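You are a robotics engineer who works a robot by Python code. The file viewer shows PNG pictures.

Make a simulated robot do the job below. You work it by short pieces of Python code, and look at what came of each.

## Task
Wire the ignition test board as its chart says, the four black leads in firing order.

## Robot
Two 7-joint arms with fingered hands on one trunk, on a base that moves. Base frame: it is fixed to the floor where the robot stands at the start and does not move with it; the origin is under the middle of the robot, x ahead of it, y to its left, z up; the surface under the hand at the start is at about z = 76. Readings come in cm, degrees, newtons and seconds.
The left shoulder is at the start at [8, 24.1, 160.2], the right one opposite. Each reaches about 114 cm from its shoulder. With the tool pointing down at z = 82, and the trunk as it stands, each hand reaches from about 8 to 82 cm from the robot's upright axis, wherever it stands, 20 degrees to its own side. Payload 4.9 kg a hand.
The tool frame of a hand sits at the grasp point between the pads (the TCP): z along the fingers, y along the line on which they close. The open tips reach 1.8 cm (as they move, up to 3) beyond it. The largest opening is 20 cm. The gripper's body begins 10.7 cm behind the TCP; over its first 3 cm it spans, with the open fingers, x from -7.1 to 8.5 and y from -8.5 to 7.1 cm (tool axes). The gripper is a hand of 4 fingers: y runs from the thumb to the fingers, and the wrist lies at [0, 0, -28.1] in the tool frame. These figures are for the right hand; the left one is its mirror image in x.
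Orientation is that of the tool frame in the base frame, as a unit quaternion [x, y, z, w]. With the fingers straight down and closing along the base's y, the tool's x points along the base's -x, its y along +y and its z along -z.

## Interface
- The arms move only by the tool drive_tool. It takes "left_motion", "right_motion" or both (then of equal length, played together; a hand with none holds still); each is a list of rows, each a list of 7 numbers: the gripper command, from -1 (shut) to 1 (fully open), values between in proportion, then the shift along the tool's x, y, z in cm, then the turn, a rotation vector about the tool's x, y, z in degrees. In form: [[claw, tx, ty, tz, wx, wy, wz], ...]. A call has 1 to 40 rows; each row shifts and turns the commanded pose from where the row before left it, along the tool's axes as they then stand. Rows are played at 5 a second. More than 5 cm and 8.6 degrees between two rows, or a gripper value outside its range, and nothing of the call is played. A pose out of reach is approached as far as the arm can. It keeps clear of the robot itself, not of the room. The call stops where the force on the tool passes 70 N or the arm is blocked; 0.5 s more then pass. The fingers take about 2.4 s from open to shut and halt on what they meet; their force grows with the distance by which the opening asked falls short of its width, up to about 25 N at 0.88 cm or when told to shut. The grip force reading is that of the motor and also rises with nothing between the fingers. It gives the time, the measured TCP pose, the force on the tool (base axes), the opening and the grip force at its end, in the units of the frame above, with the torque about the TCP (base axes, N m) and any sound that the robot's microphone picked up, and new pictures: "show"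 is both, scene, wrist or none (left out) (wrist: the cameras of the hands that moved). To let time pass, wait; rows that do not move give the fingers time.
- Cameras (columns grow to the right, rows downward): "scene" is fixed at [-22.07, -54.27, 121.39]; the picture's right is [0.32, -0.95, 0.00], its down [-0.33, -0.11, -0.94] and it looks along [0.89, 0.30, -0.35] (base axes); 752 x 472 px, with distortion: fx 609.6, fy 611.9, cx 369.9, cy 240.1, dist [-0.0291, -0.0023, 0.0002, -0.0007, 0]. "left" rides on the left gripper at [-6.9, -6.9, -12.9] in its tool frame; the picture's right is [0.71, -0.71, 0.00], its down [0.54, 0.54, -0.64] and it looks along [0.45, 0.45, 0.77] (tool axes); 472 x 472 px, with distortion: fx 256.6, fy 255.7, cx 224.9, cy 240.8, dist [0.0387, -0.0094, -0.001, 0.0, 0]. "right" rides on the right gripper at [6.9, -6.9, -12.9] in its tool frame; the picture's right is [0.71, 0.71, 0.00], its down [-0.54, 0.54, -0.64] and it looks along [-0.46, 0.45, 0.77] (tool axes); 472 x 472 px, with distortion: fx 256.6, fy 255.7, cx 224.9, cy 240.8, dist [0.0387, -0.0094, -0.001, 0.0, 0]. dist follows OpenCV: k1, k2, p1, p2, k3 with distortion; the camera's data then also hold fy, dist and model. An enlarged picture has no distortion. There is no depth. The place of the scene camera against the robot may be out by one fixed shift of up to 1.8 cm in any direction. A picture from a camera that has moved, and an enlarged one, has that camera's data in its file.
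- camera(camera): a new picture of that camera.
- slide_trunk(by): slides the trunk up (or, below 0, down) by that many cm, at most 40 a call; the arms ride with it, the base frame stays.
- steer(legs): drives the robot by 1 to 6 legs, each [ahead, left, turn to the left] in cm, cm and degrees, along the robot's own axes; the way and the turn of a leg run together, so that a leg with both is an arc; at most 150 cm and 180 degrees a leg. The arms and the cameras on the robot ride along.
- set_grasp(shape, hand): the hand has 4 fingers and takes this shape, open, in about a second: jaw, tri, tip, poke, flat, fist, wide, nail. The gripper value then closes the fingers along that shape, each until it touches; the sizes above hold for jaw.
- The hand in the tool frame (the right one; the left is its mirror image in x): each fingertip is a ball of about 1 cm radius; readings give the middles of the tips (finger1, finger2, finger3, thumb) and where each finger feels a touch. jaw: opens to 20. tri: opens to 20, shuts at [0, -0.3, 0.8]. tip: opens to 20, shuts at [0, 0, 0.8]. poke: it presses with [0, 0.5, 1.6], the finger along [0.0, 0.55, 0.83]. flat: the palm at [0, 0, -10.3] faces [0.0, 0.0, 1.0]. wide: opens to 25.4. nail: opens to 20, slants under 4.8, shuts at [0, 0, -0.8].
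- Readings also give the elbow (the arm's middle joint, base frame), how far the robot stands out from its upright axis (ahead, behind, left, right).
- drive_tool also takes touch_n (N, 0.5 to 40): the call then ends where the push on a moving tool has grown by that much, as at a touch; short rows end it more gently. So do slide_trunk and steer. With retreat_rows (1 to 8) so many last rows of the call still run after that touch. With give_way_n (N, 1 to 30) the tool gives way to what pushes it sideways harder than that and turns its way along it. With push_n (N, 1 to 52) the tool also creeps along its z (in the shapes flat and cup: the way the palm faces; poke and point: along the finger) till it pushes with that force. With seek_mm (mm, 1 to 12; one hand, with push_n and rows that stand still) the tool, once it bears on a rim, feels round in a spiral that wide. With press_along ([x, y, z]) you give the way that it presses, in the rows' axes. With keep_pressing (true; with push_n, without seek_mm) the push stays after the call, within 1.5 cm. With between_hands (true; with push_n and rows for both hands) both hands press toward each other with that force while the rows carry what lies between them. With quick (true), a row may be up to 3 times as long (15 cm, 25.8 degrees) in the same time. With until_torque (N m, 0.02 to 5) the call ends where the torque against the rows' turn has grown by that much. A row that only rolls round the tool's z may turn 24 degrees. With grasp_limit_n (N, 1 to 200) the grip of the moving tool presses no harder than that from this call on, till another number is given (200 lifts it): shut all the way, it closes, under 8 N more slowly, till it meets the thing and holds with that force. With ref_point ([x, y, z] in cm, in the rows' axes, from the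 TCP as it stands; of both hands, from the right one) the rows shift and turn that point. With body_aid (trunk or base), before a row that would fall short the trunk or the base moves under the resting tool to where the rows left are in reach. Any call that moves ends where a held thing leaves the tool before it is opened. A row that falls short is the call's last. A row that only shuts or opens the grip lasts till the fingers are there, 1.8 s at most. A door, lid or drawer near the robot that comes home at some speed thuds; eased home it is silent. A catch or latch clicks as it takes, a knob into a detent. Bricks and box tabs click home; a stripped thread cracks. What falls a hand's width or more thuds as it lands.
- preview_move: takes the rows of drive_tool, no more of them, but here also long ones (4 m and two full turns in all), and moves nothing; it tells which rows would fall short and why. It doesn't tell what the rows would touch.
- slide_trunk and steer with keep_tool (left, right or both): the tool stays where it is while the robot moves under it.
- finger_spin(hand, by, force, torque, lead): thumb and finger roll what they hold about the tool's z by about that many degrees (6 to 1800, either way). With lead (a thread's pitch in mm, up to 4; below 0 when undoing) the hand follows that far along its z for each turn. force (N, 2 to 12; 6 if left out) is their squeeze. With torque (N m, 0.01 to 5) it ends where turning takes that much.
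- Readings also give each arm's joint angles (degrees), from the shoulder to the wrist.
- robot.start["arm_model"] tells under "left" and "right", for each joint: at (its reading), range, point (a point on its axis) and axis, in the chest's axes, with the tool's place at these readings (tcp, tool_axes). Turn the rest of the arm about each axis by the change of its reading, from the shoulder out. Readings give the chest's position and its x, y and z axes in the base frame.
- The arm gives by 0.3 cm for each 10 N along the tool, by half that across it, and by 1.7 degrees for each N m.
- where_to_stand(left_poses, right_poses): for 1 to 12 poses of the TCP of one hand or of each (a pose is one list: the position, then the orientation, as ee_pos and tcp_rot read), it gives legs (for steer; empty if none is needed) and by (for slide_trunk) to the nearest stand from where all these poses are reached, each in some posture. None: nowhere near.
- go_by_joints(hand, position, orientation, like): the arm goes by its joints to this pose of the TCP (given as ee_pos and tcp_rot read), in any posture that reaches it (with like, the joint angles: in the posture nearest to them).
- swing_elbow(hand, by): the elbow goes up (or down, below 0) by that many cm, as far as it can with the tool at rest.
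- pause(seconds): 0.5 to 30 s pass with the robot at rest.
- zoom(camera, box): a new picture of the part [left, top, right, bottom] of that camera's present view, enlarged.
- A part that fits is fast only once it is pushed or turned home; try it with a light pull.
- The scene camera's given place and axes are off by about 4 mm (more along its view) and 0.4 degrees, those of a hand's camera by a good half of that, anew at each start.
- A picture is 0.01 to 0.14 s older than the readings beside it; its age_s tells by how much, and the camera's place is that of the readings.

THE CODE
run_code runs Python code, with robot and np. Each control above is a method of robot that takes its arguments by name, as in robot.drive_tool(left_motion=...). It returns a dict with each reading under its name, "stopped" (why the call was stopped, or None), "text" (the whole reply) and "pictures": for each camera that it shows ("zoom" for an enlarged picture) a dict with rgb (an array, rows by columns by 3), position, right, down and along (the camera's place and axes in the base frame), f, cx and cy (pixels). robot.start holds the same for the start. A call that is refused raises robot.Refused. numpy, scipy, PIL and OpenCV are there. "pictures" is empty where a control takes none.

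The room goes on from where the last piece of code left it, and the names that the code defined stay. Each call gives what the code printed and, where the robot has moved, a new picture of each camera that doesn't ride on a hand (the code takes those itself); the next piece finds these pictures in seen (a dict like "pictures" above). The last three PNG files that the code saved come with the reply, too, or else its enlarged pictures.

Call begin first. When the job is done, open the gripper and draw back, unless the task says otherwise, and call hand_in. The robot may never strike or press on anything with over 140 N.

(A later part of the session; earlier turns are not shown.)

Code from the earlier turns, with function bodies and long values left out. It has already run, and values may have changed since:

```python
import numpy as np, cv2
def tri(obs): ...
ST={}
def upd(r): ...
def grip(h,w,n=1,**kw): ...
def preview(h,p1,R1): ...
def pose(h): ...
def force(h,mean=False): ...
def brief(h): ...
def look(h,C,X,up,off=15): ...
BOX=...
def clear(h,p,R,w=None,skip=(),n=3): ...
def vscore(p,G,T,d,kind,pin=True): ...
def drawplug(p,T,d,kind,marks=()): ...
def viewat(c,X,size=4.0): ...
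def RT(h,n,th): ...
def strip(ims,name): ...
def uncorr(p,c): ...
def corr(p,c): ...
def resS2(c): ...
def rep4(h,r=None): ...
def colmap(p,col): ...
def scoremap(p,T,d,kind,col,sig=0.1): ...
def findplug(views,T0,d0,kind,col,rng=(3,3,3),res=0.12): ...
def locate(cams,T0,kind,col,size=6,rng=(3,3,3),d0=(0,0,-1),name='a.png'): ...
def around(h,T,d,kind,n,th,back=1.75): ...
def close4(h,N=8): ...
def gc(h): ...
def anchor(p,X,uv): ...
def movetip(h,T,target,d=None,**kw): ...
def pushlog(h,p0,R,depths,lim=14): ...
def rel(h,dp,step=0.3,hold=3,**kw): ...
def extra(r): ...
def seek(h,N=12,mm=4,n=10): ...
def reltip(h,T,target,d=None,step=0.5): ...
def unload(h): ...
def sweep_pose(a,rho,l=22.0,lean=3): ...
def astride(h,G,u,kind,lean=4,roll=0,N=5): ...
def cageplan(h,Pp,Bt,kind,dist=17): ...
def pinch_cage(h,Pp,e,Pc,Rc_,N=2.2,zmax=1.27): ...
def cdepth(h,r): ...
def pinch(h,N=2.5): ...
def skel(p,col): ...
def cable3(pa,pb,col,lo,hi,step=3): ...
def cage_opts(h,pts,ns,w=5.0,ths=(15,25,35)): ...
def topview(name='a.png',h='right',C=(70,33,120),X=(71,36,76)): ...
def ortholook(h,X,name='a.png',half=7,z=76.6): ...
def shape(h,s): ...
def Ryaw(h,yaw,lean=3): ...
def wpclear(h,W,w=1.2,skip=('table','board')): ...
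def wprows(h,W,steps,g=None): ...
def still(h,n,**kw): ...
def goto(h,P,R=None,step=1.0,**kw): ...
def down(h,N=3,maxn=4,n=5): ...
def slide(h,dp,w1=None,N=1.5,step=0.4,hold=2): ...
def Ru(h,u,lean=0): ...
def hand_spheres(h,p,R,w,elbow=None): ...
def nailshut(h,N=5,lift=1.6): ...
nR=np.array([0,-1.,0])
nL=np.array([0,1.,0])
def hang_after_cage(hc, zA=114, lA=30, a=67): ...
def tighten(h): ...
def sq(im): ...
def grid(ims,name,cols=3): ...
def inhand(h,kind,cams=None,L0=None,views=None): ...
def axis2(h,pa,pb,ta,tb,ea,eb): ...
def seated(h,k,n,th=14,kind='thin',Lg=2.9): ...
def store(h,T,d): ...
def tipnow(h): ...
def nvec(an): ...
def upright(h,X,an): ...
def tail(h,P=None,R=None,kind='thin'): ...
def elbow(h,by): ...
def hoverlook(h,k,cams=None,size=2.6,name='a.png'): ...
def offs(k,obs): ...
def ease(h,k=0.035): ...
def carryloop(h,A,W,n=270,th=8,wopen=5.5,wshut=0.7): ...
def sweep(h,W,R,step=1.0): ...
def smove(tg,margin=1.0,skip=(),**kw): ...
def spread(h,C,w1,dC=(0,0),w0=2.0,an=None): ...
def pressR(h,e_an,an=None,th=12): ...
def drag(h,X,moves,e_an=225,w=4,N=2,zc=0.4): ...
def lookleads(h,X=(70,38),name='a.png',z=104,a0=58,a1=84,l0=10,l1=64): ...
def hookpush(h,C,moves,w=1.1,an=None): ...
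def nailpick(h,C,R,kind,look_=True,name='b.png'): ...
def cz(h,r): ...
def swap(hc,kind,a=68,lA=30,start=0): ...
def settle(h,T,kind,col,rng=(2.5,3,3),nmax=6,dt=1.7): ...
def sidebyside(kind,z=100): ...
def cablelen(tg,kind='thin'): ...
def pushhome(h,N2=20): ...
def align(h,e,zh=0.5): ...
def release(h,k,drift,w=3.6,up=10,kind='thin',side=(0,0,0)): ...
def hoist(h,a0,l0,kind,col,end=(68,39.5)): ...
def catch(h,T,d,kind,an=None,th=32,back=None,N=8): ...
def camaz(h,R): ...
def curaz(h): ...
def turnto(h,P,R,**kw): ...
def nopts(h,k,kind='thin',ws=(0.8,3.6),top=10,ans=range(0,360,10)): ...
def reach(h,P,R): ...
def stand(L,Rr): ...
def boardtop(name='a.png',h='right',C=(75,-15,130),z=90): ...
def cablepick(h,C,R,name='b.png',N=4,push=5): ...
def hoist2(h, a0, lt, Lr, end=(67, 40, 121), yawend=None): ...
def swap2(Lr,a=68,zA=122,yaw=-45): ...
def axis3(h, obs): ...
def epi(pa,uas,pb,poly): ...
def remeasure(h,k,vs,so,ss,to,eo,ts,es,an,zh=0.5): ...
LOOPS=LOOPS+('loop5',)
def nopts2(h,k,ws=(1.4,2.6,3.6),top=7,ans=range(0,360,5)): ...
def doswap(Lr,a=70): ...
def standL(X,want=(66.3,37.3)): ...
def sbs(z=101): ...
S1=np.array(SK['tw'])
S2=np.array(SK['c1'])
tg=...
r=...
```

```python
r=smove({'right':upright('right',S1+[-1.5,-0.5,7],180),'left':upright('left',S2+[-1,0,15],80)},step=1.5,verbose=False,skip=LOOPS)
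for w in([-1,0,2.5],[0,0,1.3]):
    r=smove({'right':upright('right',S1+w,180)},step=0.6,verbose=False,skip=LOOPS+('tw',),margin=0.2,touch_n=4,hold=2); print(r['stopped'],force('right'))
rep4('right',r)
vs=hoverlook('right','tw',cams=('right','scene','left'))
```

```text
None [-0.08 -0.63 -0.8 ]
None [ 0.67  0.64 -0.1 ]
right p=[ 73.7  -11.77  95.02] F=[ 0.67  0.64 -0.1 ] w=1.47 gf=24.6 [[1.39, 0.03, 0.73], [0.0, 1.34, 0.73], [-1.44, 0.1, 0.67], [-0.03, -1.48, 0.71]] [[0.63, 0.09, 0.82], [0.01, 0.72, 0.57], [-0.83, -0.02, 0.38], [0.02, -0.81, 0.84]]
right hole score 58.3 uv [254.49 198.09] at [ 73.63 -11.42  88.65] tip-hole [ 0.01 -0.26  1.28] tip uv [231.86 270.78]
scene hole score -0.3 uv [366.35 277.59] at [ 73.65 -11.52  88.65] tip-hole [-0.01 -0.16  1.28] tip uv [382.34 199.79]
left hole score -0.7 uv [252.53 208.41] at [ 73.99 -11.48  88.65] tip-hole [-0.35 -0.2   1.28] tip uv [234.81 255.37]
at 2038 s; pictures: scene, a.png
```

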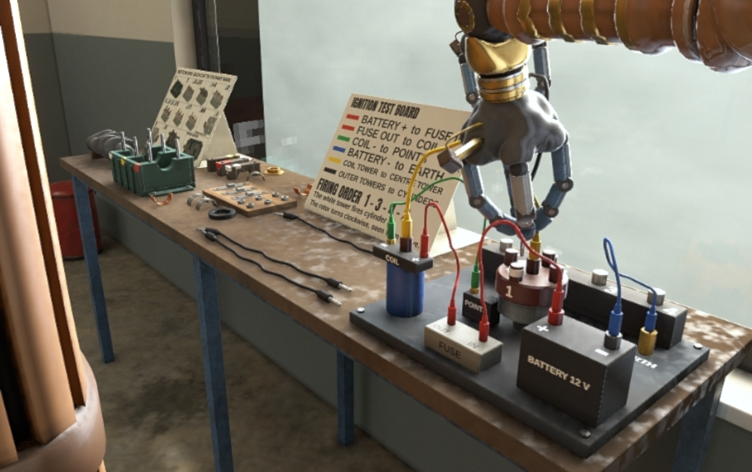

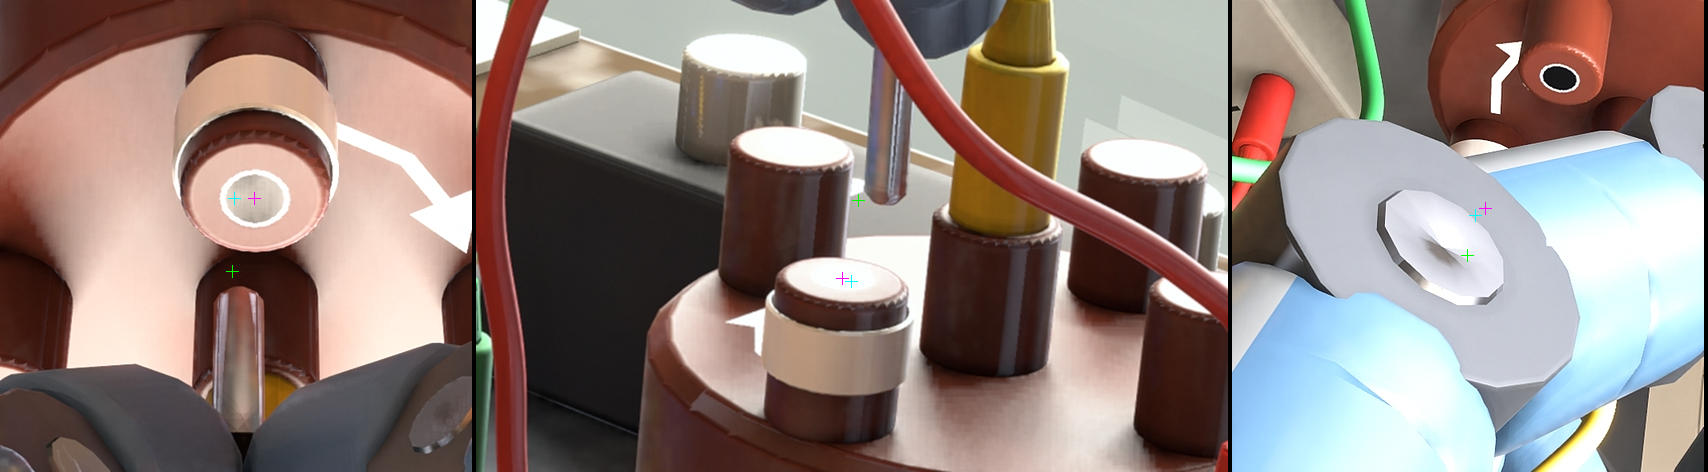

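```python
vs=remeasure('right','tw',vs,(255,198),(367,280),(237,295),(239,425),(410,200),(418,80),180)
```

```text
right tip [ 74.11 -11.78  89.83] [0.03 0.03] d [ 0.01 -0.03 -1.  ] tip-gc [ 0.18  0.08 -4.42]
tip-socket [ 0.51 -0.22  1.18]
right TIP [ 0.96 -0.84  5.05] AX [ 0.21 -0.23  0.95]
tilt 1.6369381313560363
rel [-0.51  0.22 -0.68] got [-0.44  0.28 -0.78] F [-0.24  0.11  0.1 ] 
right hole score 27.7 uv [236.98 213.03] at [ 73.45 -11.5   88.65] tip-hole [0.2  0.01 0.4 ] tip uv [237.06 248.02]
scene hole score -0.4 uv [376.77 246.71] at [ 73.73 -11.48  88.65] tip-hole [-0.08 -0.01  0.4 ] tip uv [376.56 223.23]
at 2039 s; pictures: scene, a.png
```

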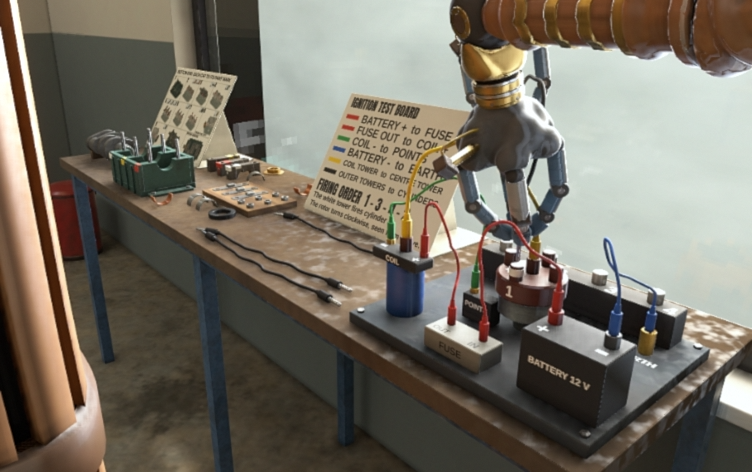

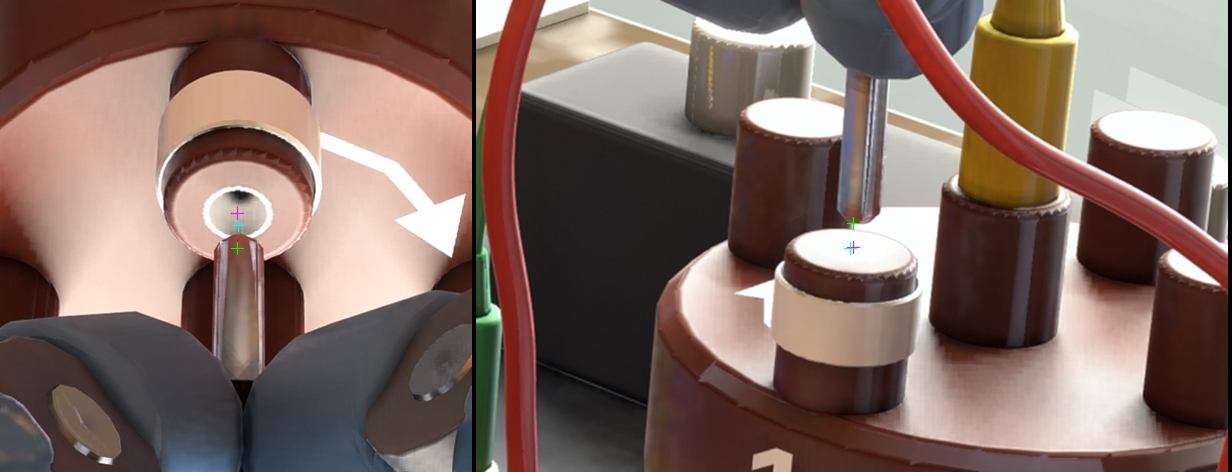

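```python
e=offs('tw',[(vs[0],(238,213),(238,243)),(vs[1],(375,251),(382,218))])
if np.linalg.norm(e[:2])>0.12: align('right',e,0.35)
snap=pushhome('right')
if snap and force('right')[2]<15: seek('right',N=18,mm=0,n=6)
strip([viewat('right',S1+[0,0,1],3.5),viewat('scene',S1+[0,0,1.5],5),viewat('scene',S1+[3,3,8],14)],'a.png')
```

```text
tip-socket [ 0.06 -0.    0.49] [0.02 0.02]
seek [-0.02  0.08 -2.19] [ 0.51  0.89 -1.1 ] 2044.3 ['the right tool went since the first touch: [-0.02, -0.04, -0.71]', 'stopped in row 10 (right hand): it sank and bears again, or is held from two sides; the commanded pose is now the measured one']
seek [ 0.05  0.01 -0.96] [ 0.5  -0.63 13.5 ] 2046.6 []
seek [ 0.01 -0.   -0.37] [-0.54 -1.03 20.5 ] 2048.7 ['heard: snap']
sank 3.52 snap True tip [ 73.61 -11.45  85.52]
right p=[ 73.31 -11.4   90.72] F=[-0.54 -1.03 20.5 ] w=1.51 gf=25.1 [[1.37, 0.1, 0.61], [0.0, 1.34, 0.73], [-1.44, 0.1, 0.67], [-0.03, -1.48, 0.71]] [[0.69, 0.05, 0.68], [0.01, 0.68, 0.54], [-0.9, 0.04, 0.38], [0.0, -0.9, 0.77]]
at 2049 s; pictures: scene, a.png
```

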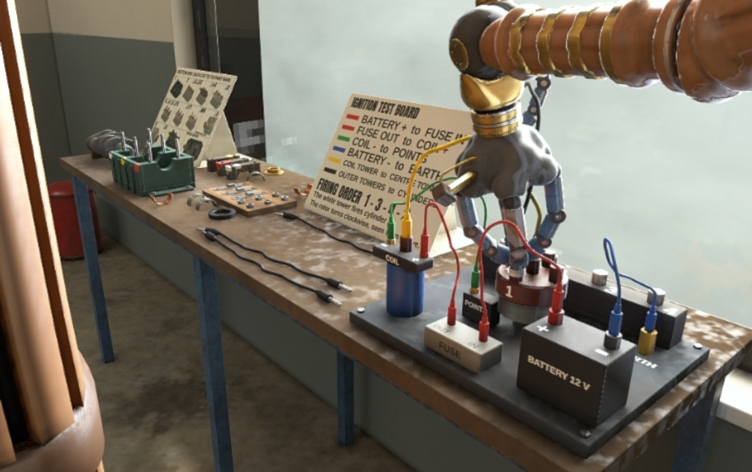

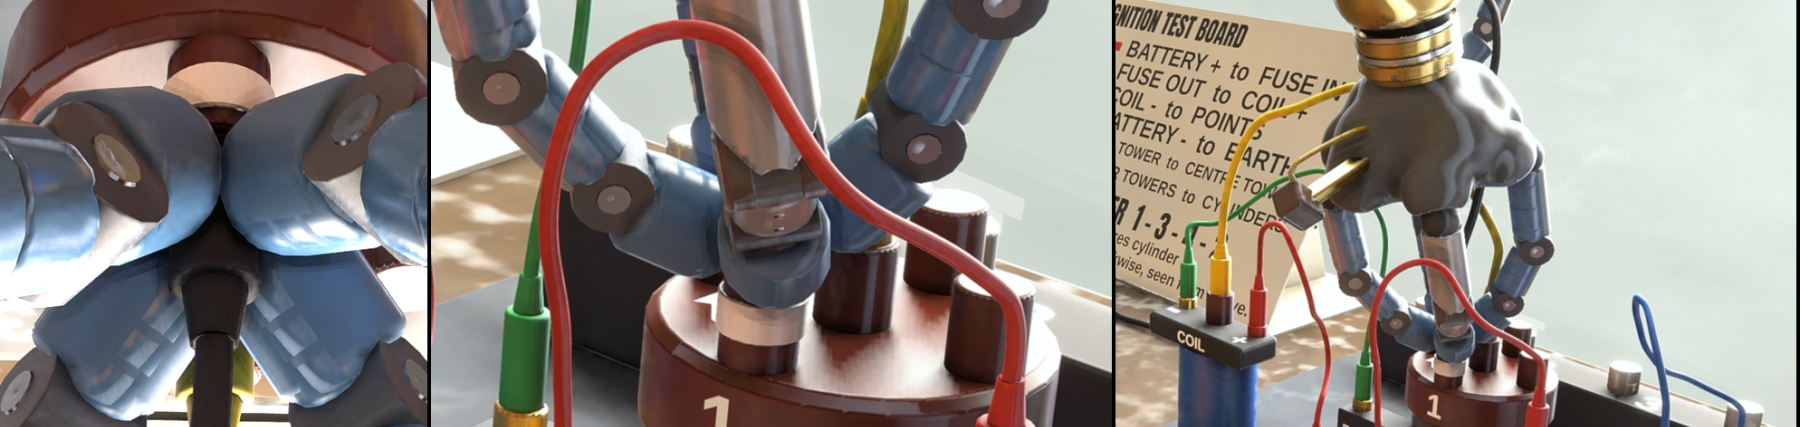

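```python
r=release('right','tw',drift=(-6,-0.5,0),w=3.6,up=12,kind='thick'); print(r['stopped'],force('right'))
strip([viewat('right',S1+[0,0,4],7),viewat('scene',S1+[3,3,8],16)],'a.png')
```

```text
rel [0.  0.  0.6] got [0.02 0.   0.05] F [-0.1  -0.27  6.58] 
rel [0.   0.   0.16] got [ 0.01 -0.05  0.01] F [-2.12 -0.49  3.78] 
rel [0.   0.   0.08] got [-0.01  0.01  0.01] F [-1.26 -1.17  2.49] 
rel [0.  0.  0.5] got [0.01 0.1  0.72] F [0.17 0.1  0.  ] 
right p=[ 67.29 -11.87 103.42] F=[-0.53 -0.67  0.  ] w=3.66 gf=0.1 q=[52.1, 55.0, -111.7, 134.9, 32.8, -100.9, 37.6] err=0.09cm 0.0deg
None [-0.53 -0.67  0.  ]
at 2063 s; pictures: scene, a.png
```

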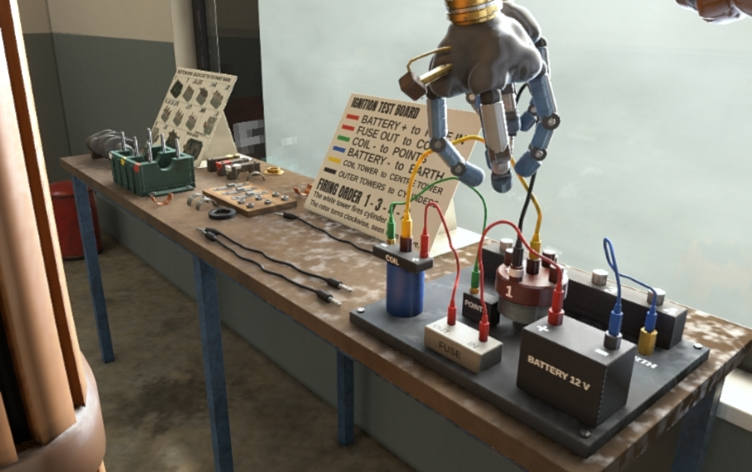

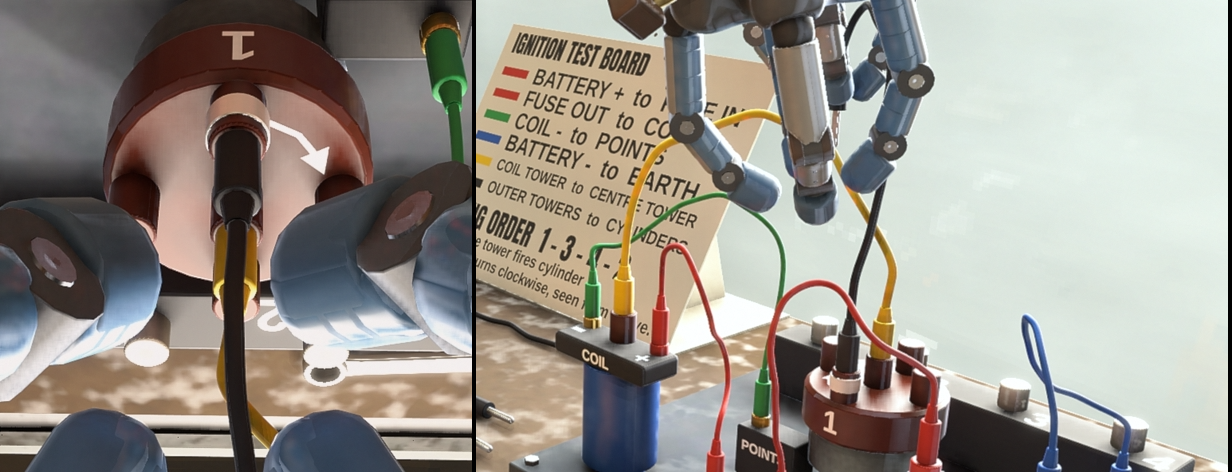

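```python
p,R=pose('right'); smove({'right':(p+[-1,-8,5],R)},step=2.5,verbose=False,skip=('loop5',))
turnto('right',[70,-33,112],RT('right',nvec(260),10))
r=smove({'left':upright('left',S2+[0,0,6],80)},step=1.5,verbose=False,skip=LOOPS)
r=smove({'left':upright('left',S2+[0,0,1.3],80)},step=0.7,verbose=False,skip=LOOPS+('c1',),margin=0.2,touch_n=4,hold=2); print(r['stopped'],force('left')); print(brief('left'))
vs=hoverlook('left','c1',cams=('left','scene'))
```

```text
None [ 0.5  -0.05 -0.2 ]
left p=[88.2   1.96 91.34] F=[ 0.5  -0.05 -0.2 ] w=1.3 gf=25.1 q=[33.9, 55.1, -92.8, 80.2, 69.4, -70.0, -99.1]
left hole score 185.4 uv [252.22 184.31] at [88.61  1.76 84.83] tip-hole [-0.42 -0.17  1.25] tip uv [223.48 268.41]
scene hole score -0.2 uv [365.6  269.13] at [88.17  1.6  84.83] tip-hole [ 0.02 -0.01  1.25] tip uv [372.14 203.7 ]
at 2073 s; pictures: scene, a.png
```

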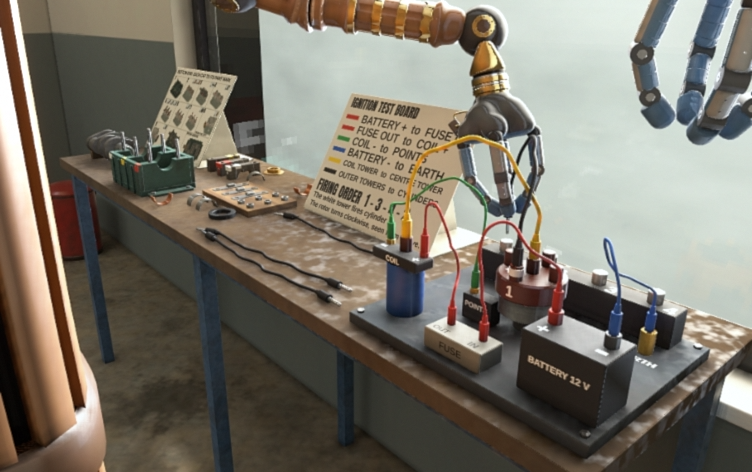

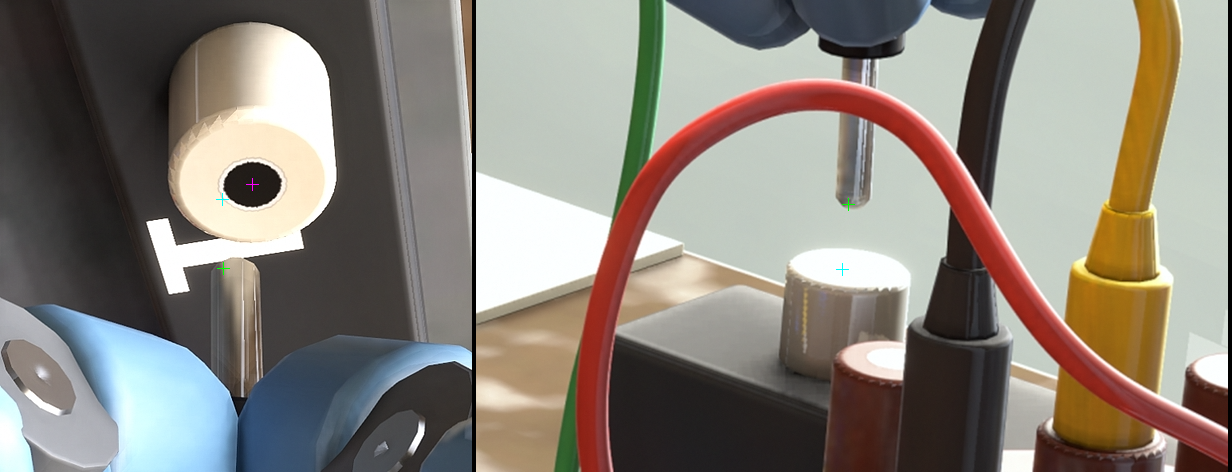

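```python
vs=remeasure('left','c1',vs,(252,184),(372,269),(235,266),(237,395),(377,204),(384,60),80)
```

```text
left tip [88.2   1.41 86.15] [0.03 0.03] d [ 0.   -0.04 -1.  ] tip-gc [ 0.09 -0.23 -4.45]
tip-socket [-0.25 -0.13  1.32]
left TIP [-0.77 -0.74  5.11] AX [-0.2  -0.18  0.96]
tilt 2.5652586658007133
rel [-0.28  0.26 -0.43] got [-0.47  0.3  -0.58] F [-0.03  0.13 -0.18] 
rel [ 0.19 -0.04  0.  ] got [ 0.38 -0.03  0.08] F [ 0.2   0.03 -0.31] 
left hole score 84.7 uv [227.32 217.63] at [88.49  1.62 84.83] tip-hole [ 0.15 -0.07  0.43] tip uv [240.67 243.34]
scene hole score -0.2 uv [390.64 253.54] at [88.51  1.1  84.83] tip-hole [0.13 0.45 0.43] tip uv [377.12 222.48]
at 2078 s; pictures: scene, a.png
```

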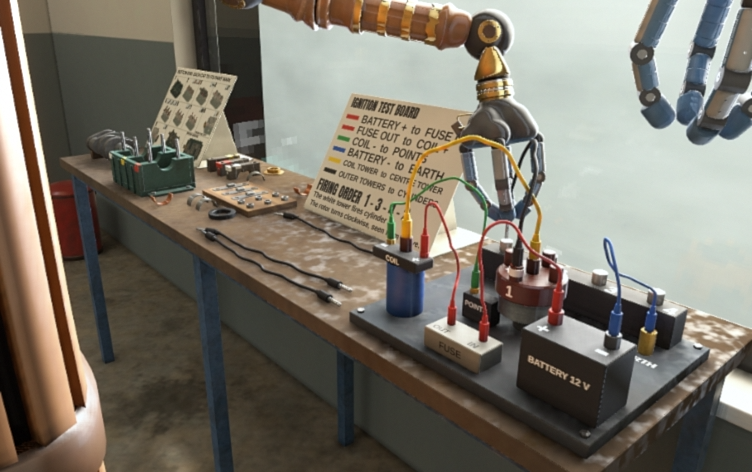

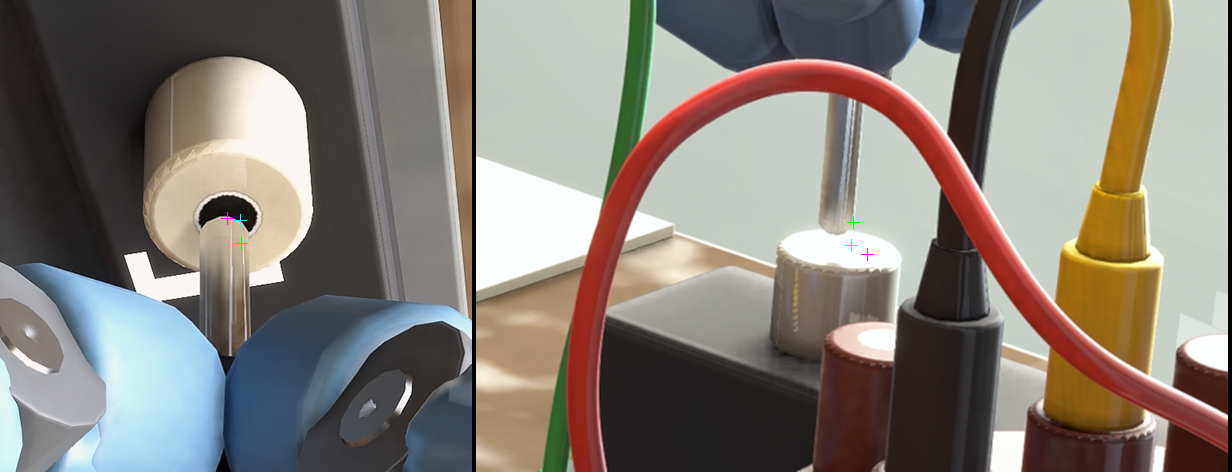

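```python
e=offs('c1',[(vs[0],(227,217),(224,225)),(vs[1],(363,249),(361,228))])
if np.linalg.norm(e[:2])>0.15: align('left',e,0.35)
snap=pushhome('left')
if snap and force('left')[2]<15: seek('left',N=18,mm=0,n=6)
strip([viewat('left',S2+[0,0,1],3.5),viewat('scene',S2+[0,0,1.5],5)],'a.png')
```

```text
tip-socket [0.01 0.14 0.34] [0.04 0.04]
seek [ 0.06 -0.1  -2.24] [0.17 0.69 1.3 ] 2082.2 ['the left tool went since the first touch: [0.09, -0.12, -0.74]', 'stopped in row 10 (left hand): it sank and bears again, or is held from two sides; the commanded pose is now the measured one']
seek [-0.05  0.14 -0.99] [-2.57 -0.97 13.1 ] 2084.6 ['heard: snap']
sank 3.23 snap True tip [88.54  1.63 82.03]
left p=[88.63  1.92 87.24] F=[-2.57 -0.97 13.1 ] w=1.33 gf=24.9 [[-1.41, 0.14, 0.63], [-0.07, 1.57, 0.77], [1.45, 0.05, 0.75], [-0.01, -1.25, 0.63]] [[-0.76, 0.12, 0.9], [0.03, 0.74, 0.5], [0.77, -0.06, 0.54], [-0.01, -0.7, 0.69]]
seek [-0.05 -0.1  -0.27] [-2.65  1.09 19.  ] 2085.9 []
at 2086 s; pictures: scene, a.png
```

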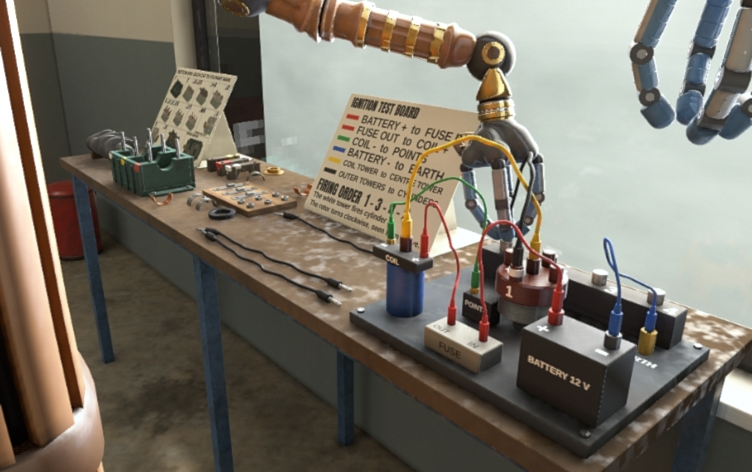

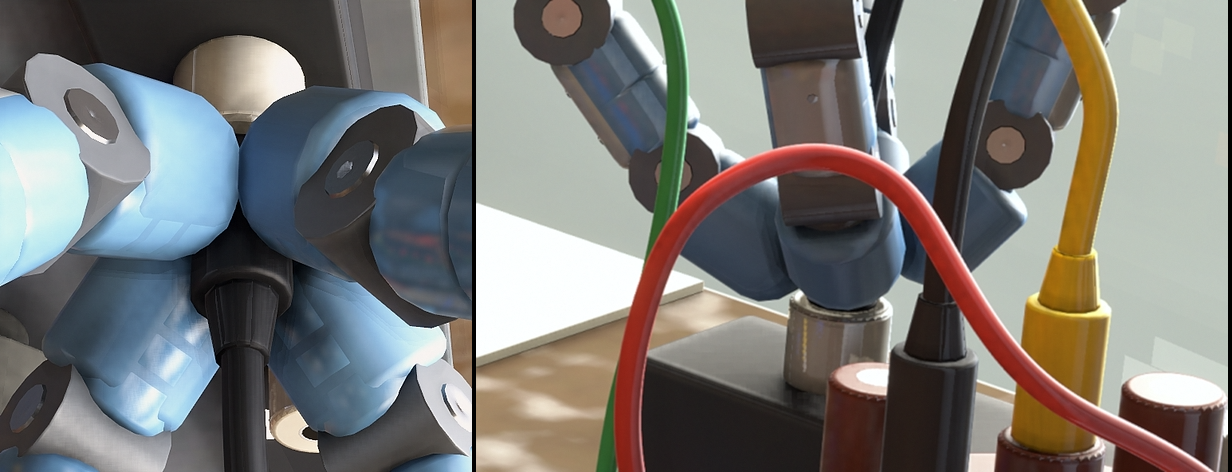

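```python
p,R=pose('left'); print(BOX['chartL'])
for dp in([0,0,3.2],[0,2,8],[-0.5,4,13]): print(clear('left',p+dp,R,3.6,skip=('c1',),n=3))
r=release('left','c1',drift=(-0.5,4,0),w=3.6,up=13,kind='thick'); print(r['stopped'],force('left'))
strip([viewat('left',S2+[0,0,4],7),viewat('scene',S1+[3,3,8],16)],'b.png')
```

```text
([86.9, 59, 76], [106, 61, 76.5])
[(3.07, 'loop5'), (4.58, 'block'), (5.72, 'chart')]
[(3.57, 'loop5'), (6.65, 'loop3'), (7.14, 'chart')]
[(3.37, 'loop5'), (7.95, 'loop3'), (9.37, 'chart')]
rel [0.  0.  0.6] got [-0.01 -0.02  0.04] F [-1.14  1.65  5.05] 
rel [0.  0.  0.1] got [-0.01  0.01  0.01] F [-2.03  0.52  2.86] 
rel [0.  0.  0.5] got [-0.02 -0.14  0.48] F [-0.43  0.32  0.3 ] 
left p=[ 87.99   5.84 100.52] F=[-0.02  0.22 -0.7 ] w=3.63 gf=0.1 q=[38.2, 61.0, -90.4, 89.6, 72.5, -79.4, -95.4] err=0.20cm 0.0deg
None [-0.02  0.22 -0.7 ]
at 2097 s; pictures: scene, b.png
```

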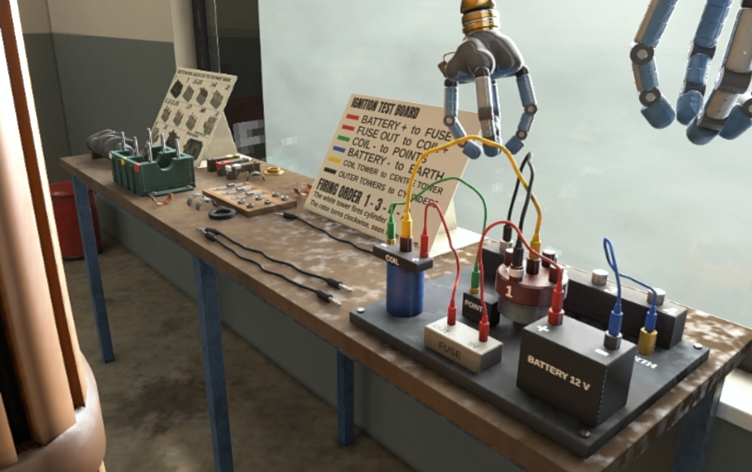

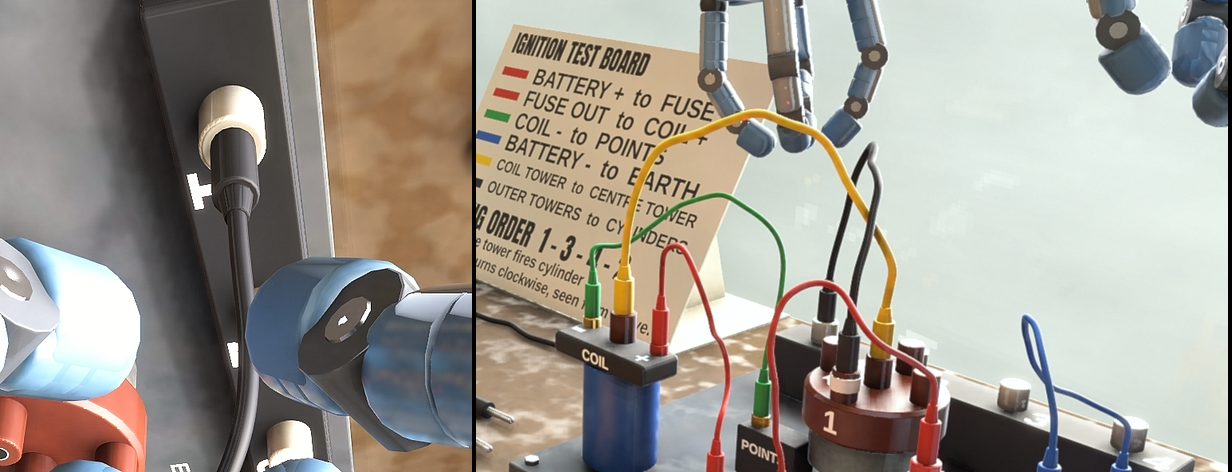

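```python
p,R=pose('left'); smove({'left':(p+[-3,3,13],R)},step=2.5,verbose=False)
BOX['loop6']=([73,-12.5,88],[89.5,2.5,103.5]); LOOPS=LOOPS+('loop6',)
grip('left',20,n=1)
p,R=look('left',(78,22,118),(78,-6,92),[0,1,0]); print(reach('left',p,R)); turnto('left',p,R,hold=2)
pz=boardtop('a.png'); ptop=viewat('right',[78,-6,95],15); pleft=viewat('left',[78,-6,95],15); psc=viewat('scene',[78,-6,95],13)
strip([ptop,pleft,psc],'b.png')
```

```text
([], 0.0)
at 2108 s; pictures: scene, a.png, b.png
```

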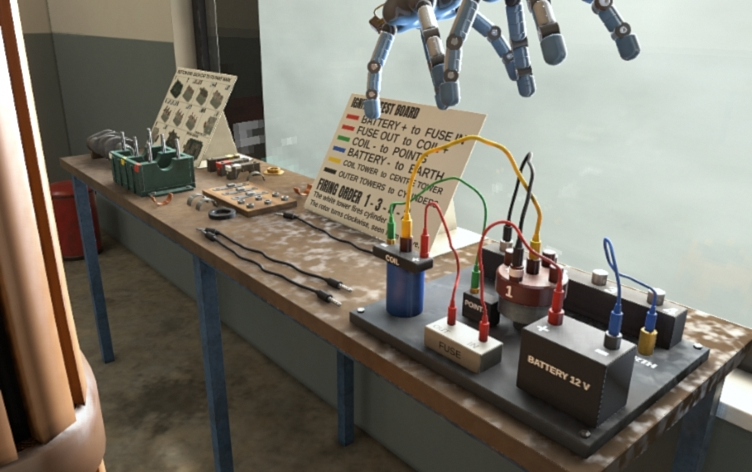

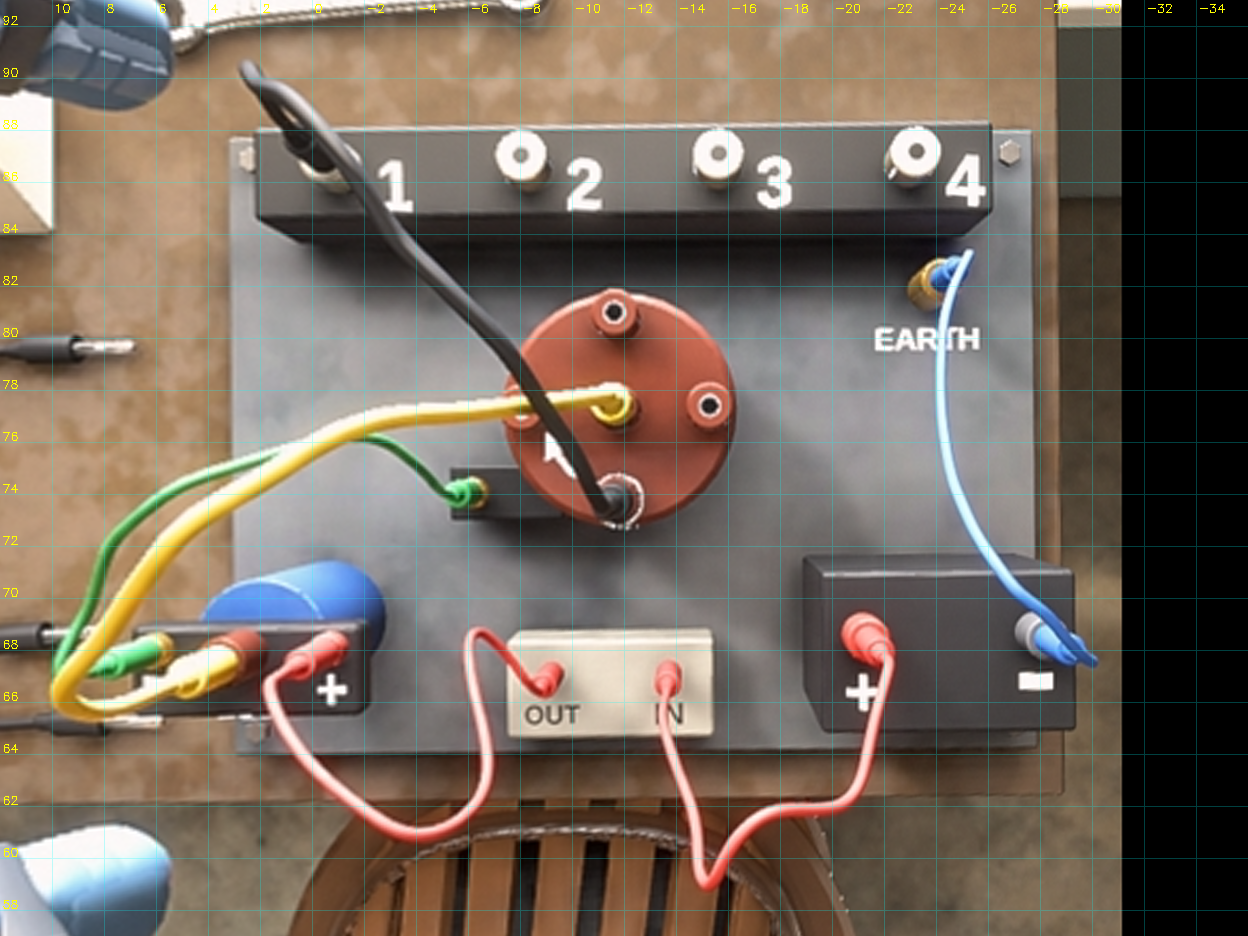

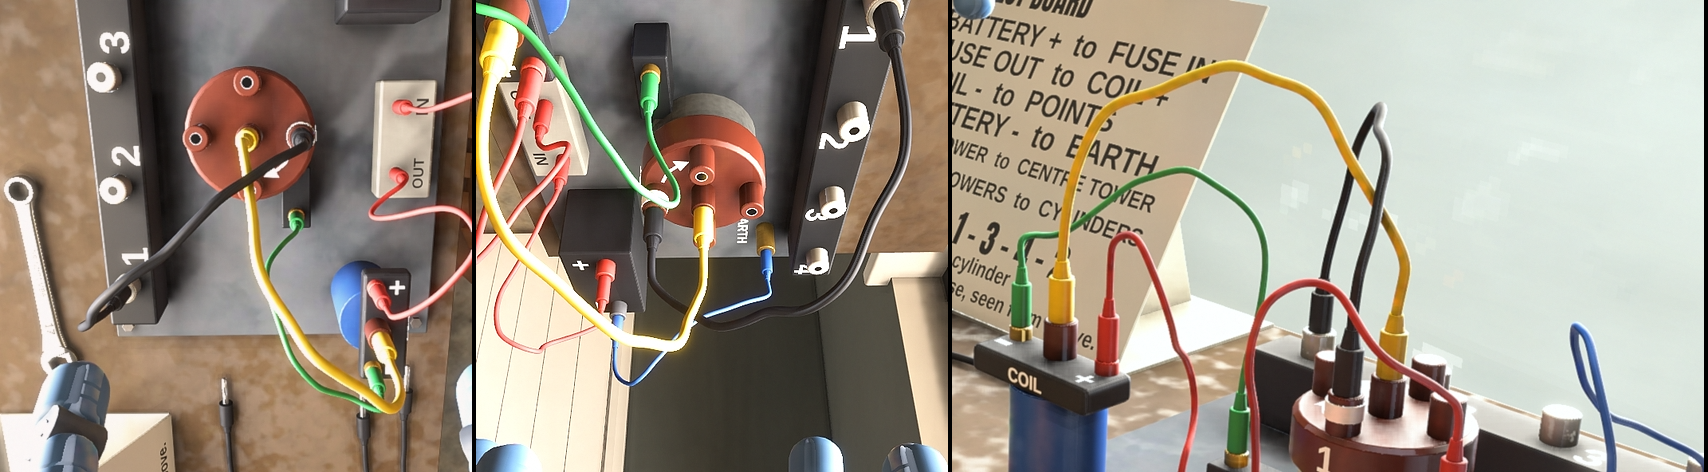

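```python
def epi(pa,uas,pb,poly,verbose=True):
    poly=np.array(poly,float); Q=np.vstack([np.linspace(a,b,20) for a,b in zip(poly[:-1],poly[1:])]); out=[]
    for ua in uas:
        res=[tri([(pa,ua),(pb,tuple(q))]) for q in Q]; i=int(np.argmin([np.max(e) for X,e in res])); out.append(res[i][0])
        if verbose: print(ua,Q[i].round(),np.round(res[i][0],1),res[i][1])
    return np.array(out)
BK=epi(pleft,[(177,250),(181,275),(195,300),(230,322),(270,325),(330,308),(368,270),(385,225),(415,190),(428,140),(425,80)],ptop,[(303,138),(285,150),(260,172),(235,190),(200,215),(160,258),(120,290),(85,328)])
print()
YL=epi(pleft,[(229,250),(225,290),(212,335),(195,347),(150,340),(100,305),(40,245),(15,180),(8,120)],psc,[(447,315),(455,270),(430,210),(395,160),(360,100),(275,65),(230,78),(160,105),(125,150),(112,210),(110,262)])
```

```text
(177, 250) [303. 138.] [ 73.6 -11.8  91.9] [0.04 0.04]
(181, 275) [299. 141.] [ 74.  -11.8  94.1] [0. 0.]
(195, 300) [281. 153.] [ 75.1 -11.3  96.6] [0. 0.]
(230, 322) [235. 190.] [77.6 -9.6 99.4] [0.01 0.01]
(270, 325) [187. 229.] [ 80.1  -7.8 100.7] [0.03 0.03]
(330, 308) [126. 285.] [ 83.3  -4.9 101.3] [0.02 0.02]
(368, 270) [102. 310.] [ 85.2  -3.  100. ] [0.02 0.02]
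(385, 225) [100. 312.] [86.1 -1.9 97.8] [0.01 0.01]
(415, 190) [ 85. 328.] [87.5 -0.4 96.7] [0.01 0.01]
(428, 140) [ 87. 326.] [88.3  0.6 94.1] [0.03 0.03]
(425, 80) [102. 310.] [88.7  1.1 90. ] [0.01 0.01]

(229, 250) [258.  70.] [ 77.7   2.9 103. ] [0.01 0.01]
(225, 290) [447. 251.] [ 77.2 -11.4  95.7] [0.01 0.01]
(212, 335) [366. 109.] [ 76.6  -5.9 102.4] [0.01 0.01]
(195, 347) [362. 103.] [ 75.6  -6.3 102.9] [0.01 0.01]
(150, 340) [452. 264.] [ 71.3 -15.8  97.4] [0.01 0.01]
(100, 305) [226.  79.] [ 71.6  -0.3 103.8] [0.01 0.01]
(40, 245) [164. 104.] [ 69.4   2.2 102.3] [0.05 0.05]
(15, 180) [129. 145.] [68.4  3.7 99.9] [0.01 0.01]
(8, 120) [113. 207.] [67.5  4.  96.4] [0.01 0.01]
at 2108 s; pictures: none, as the robot has not moved
```

```python
turnto('right',[68,-32,116],RT('right',nR,14)); grip('right',5.5,n=1)
grip('left',1.1,n=7,grasp_limit_n=200)
turnto('left',[74,40,104],RT('left',nL,0))
print(clear('left',np.array([83,45.5,77.8]),RT('left',nL,0),0.6,skip=('table',),n=3))
print(preview('left',np.array([83,45.5,77.6]),RT('left',nL,0))['text'][:200])
```

```text
[(1.37, 'chart'), (10.05, 'chartL'), (13.86, 'tray')]
every row is in reach
left fingertips at the last pose, as now bent (base frame): [[94.4, -2.6, 76.6], [93.3, -4.5, 76.6], [95.1, -5.7, 76.6], [96.2, -3.8, 76.6]]
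at 2122 s; pictures: scene
```

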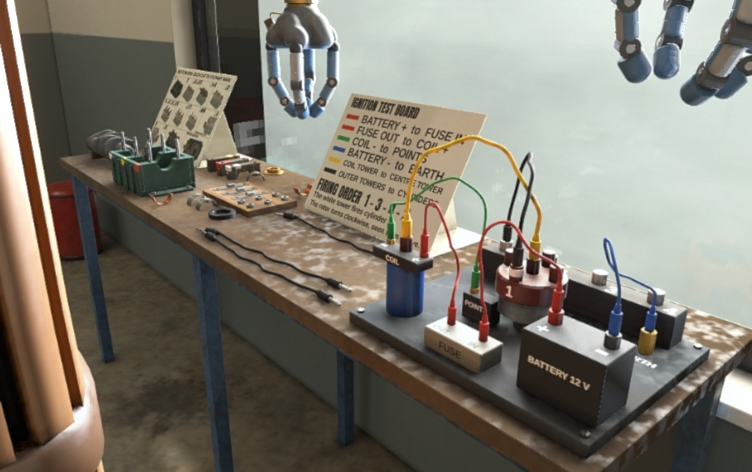

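```python
smove({'left':([79,45.5,90],RT('left',nL,0))},step=3,verbose=False)
hookpush('left',(82.7,46),[(-5.3,0)],w=0.6)
p,R=pose('left'); smove({'left':(p+[0,0,3],R)},step=2,verbose=False)
hookpush('left',(61.85,42.3),[(2.0,0.5),(2.3,3.5)],w=0.6)
p,R=pose('left'); smove({'left':(p+[0,0,10],R)},step=3,verbose=False)
pL=lookleads('left',(70,40),'b.png',a0=57,a1=86,l0=9,l1=63)
```

```text
rel [ 0.   0.  -0.7] got [ 0.02  0.02 -0.77] F [ 0.53  0.67 -0.8 ] 
left p=[82.61 45.83 77.99] F=[-1.21 -1.09  3.3 ] w=0.63 gf=0.1 [[0.0, 1.28, 0.87], [-0.03, -1.22, 0.76]] None None
left p=[77.4  45.86 78.08] F=[-0.89 -0.07  1.  ] w=0.6 gf=0.1 [[-1.21, 0.03, 0.79], [0.05, 1.29, 0.91], [1.36, 0.07, 0.82], [-0.03, -1.22, 0.76]] None
rel [ 0.   0.  -0.7] got [ 0.11  0.17 -0.76] F [-0.57  0.36  1.2 ] 
left p=[62.07 42.4  78.17] F=[-0.95  0.6   2.7 ] w=0.54 gf=0.0 [[-0.04, 1.31, 0.91], [0.04, -1.22, 0.78]] None None
left p=[66.27 46.49 78.26] F=[-1.33 -1.86  4.6 ] w=0.59 gf=0.2 [[-1.35, -0.04, 0.9], [-0.04, 1.31, 0.91], [1.27, 0.07, 0.79], [0.04, -1.22, 0.78]] None
at 2158 s; pictures: scene, b.png
```

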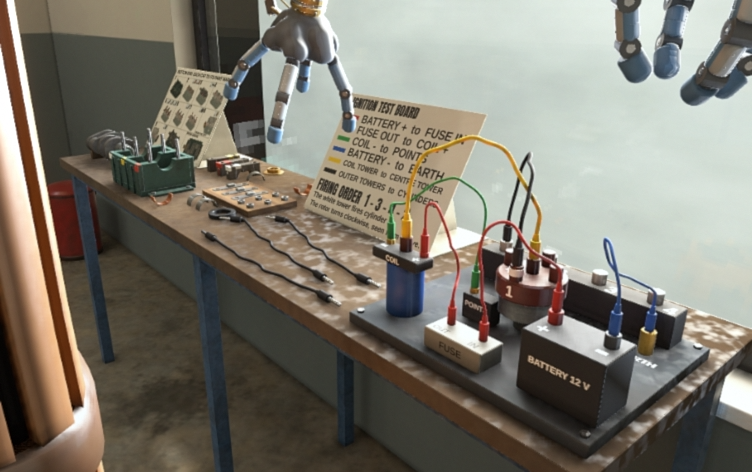

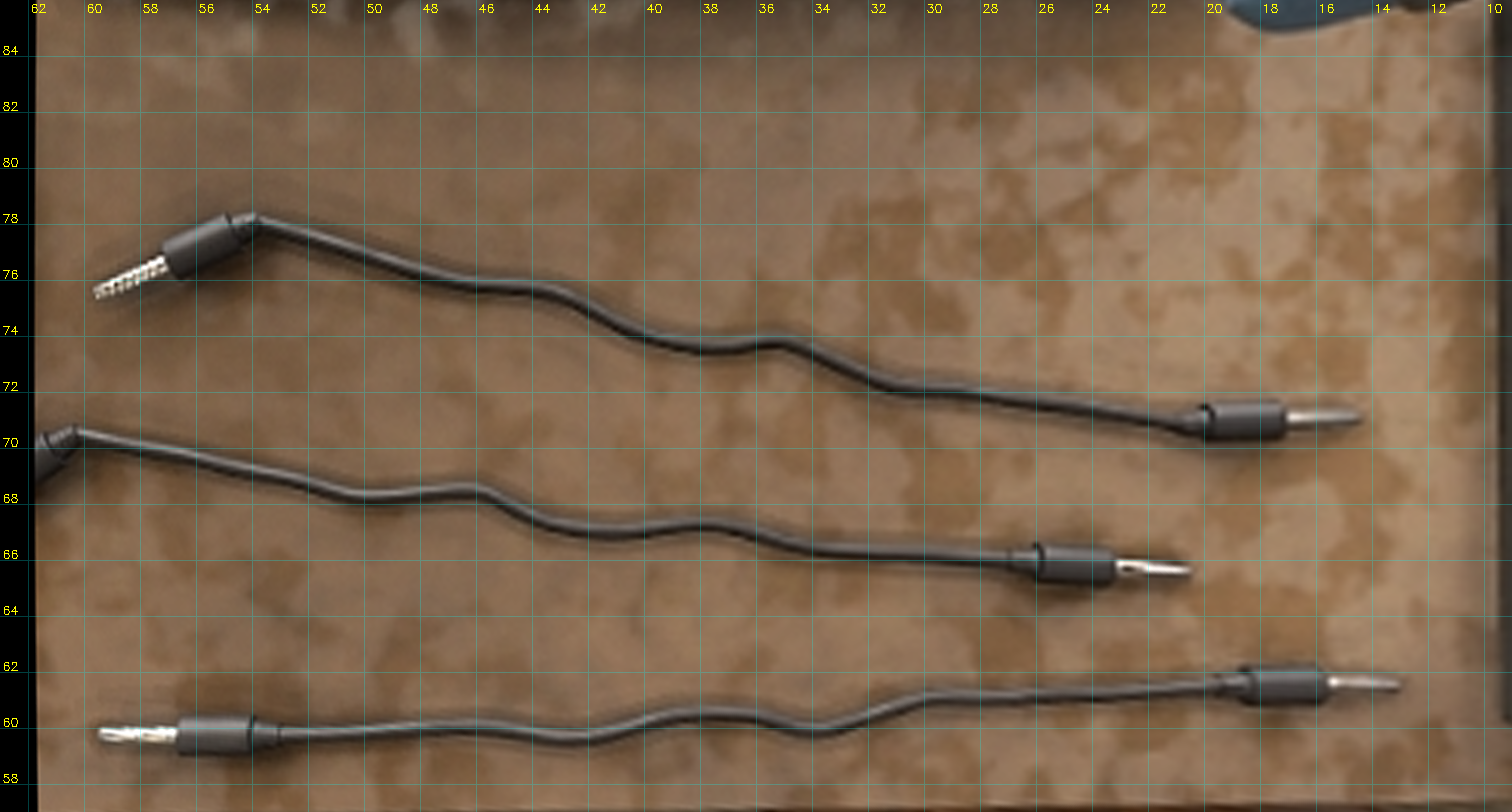

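```python
R=Ryaw('left',11,0)
r=cablepick('left',(75.8,45.2),R); print(cz('left',r))
```

```text
rel [ 0.    0.   -1.12] got [-0.02  0.08 -1.16] F [-0.41 -0.48  0.1 ] 
left p=[75.86 45.29 76.14] F=[-1.01 -0.26  5.2 ] w=1.71 gf=0.1 [[0.08, 1.85, -0.77], [-0.01, -1.8, -0.86]] [None, [0.06, 1.83, 0.05], None, [0.03, -1.81, 0.09]] None
left p=[75.9  45.34 76.31] F=[0.79 0.24 6.5 ] w=0.01 gf=3.8 [[-13.85, 0.0, -0.66], [0.02, 1.02, -0.71], [14.25, -0.02, -1.01], [0.04, -0.87, -0.86]] [[-13.9, 0.0, 0.18], [-0.13, 0.69, 0.19], None, [0.06, -0.81, 0.19]]
left p=[75.9  45.43 77.41] F=[ 0.22  1.18 -0.8 ] w=0.01 gf=4.1 q=[80.8, 37.2, -94.8, 81.0, 37.6, -79.6, 18.5] err=0.51cm 0.1deg
left p=[75.9  45.43 77.41] F=[ 0.22  1.18 -0.8 ] w=0.01 gf=4.1 [[-12.6, -0.02, 0.22], [-0.03, 1.11, -0.64], [13.18, -0.05, -0.2], [-0.02, -0.93, -0.72]] None
None
at 2179 s; pictures: scene, b.png
```

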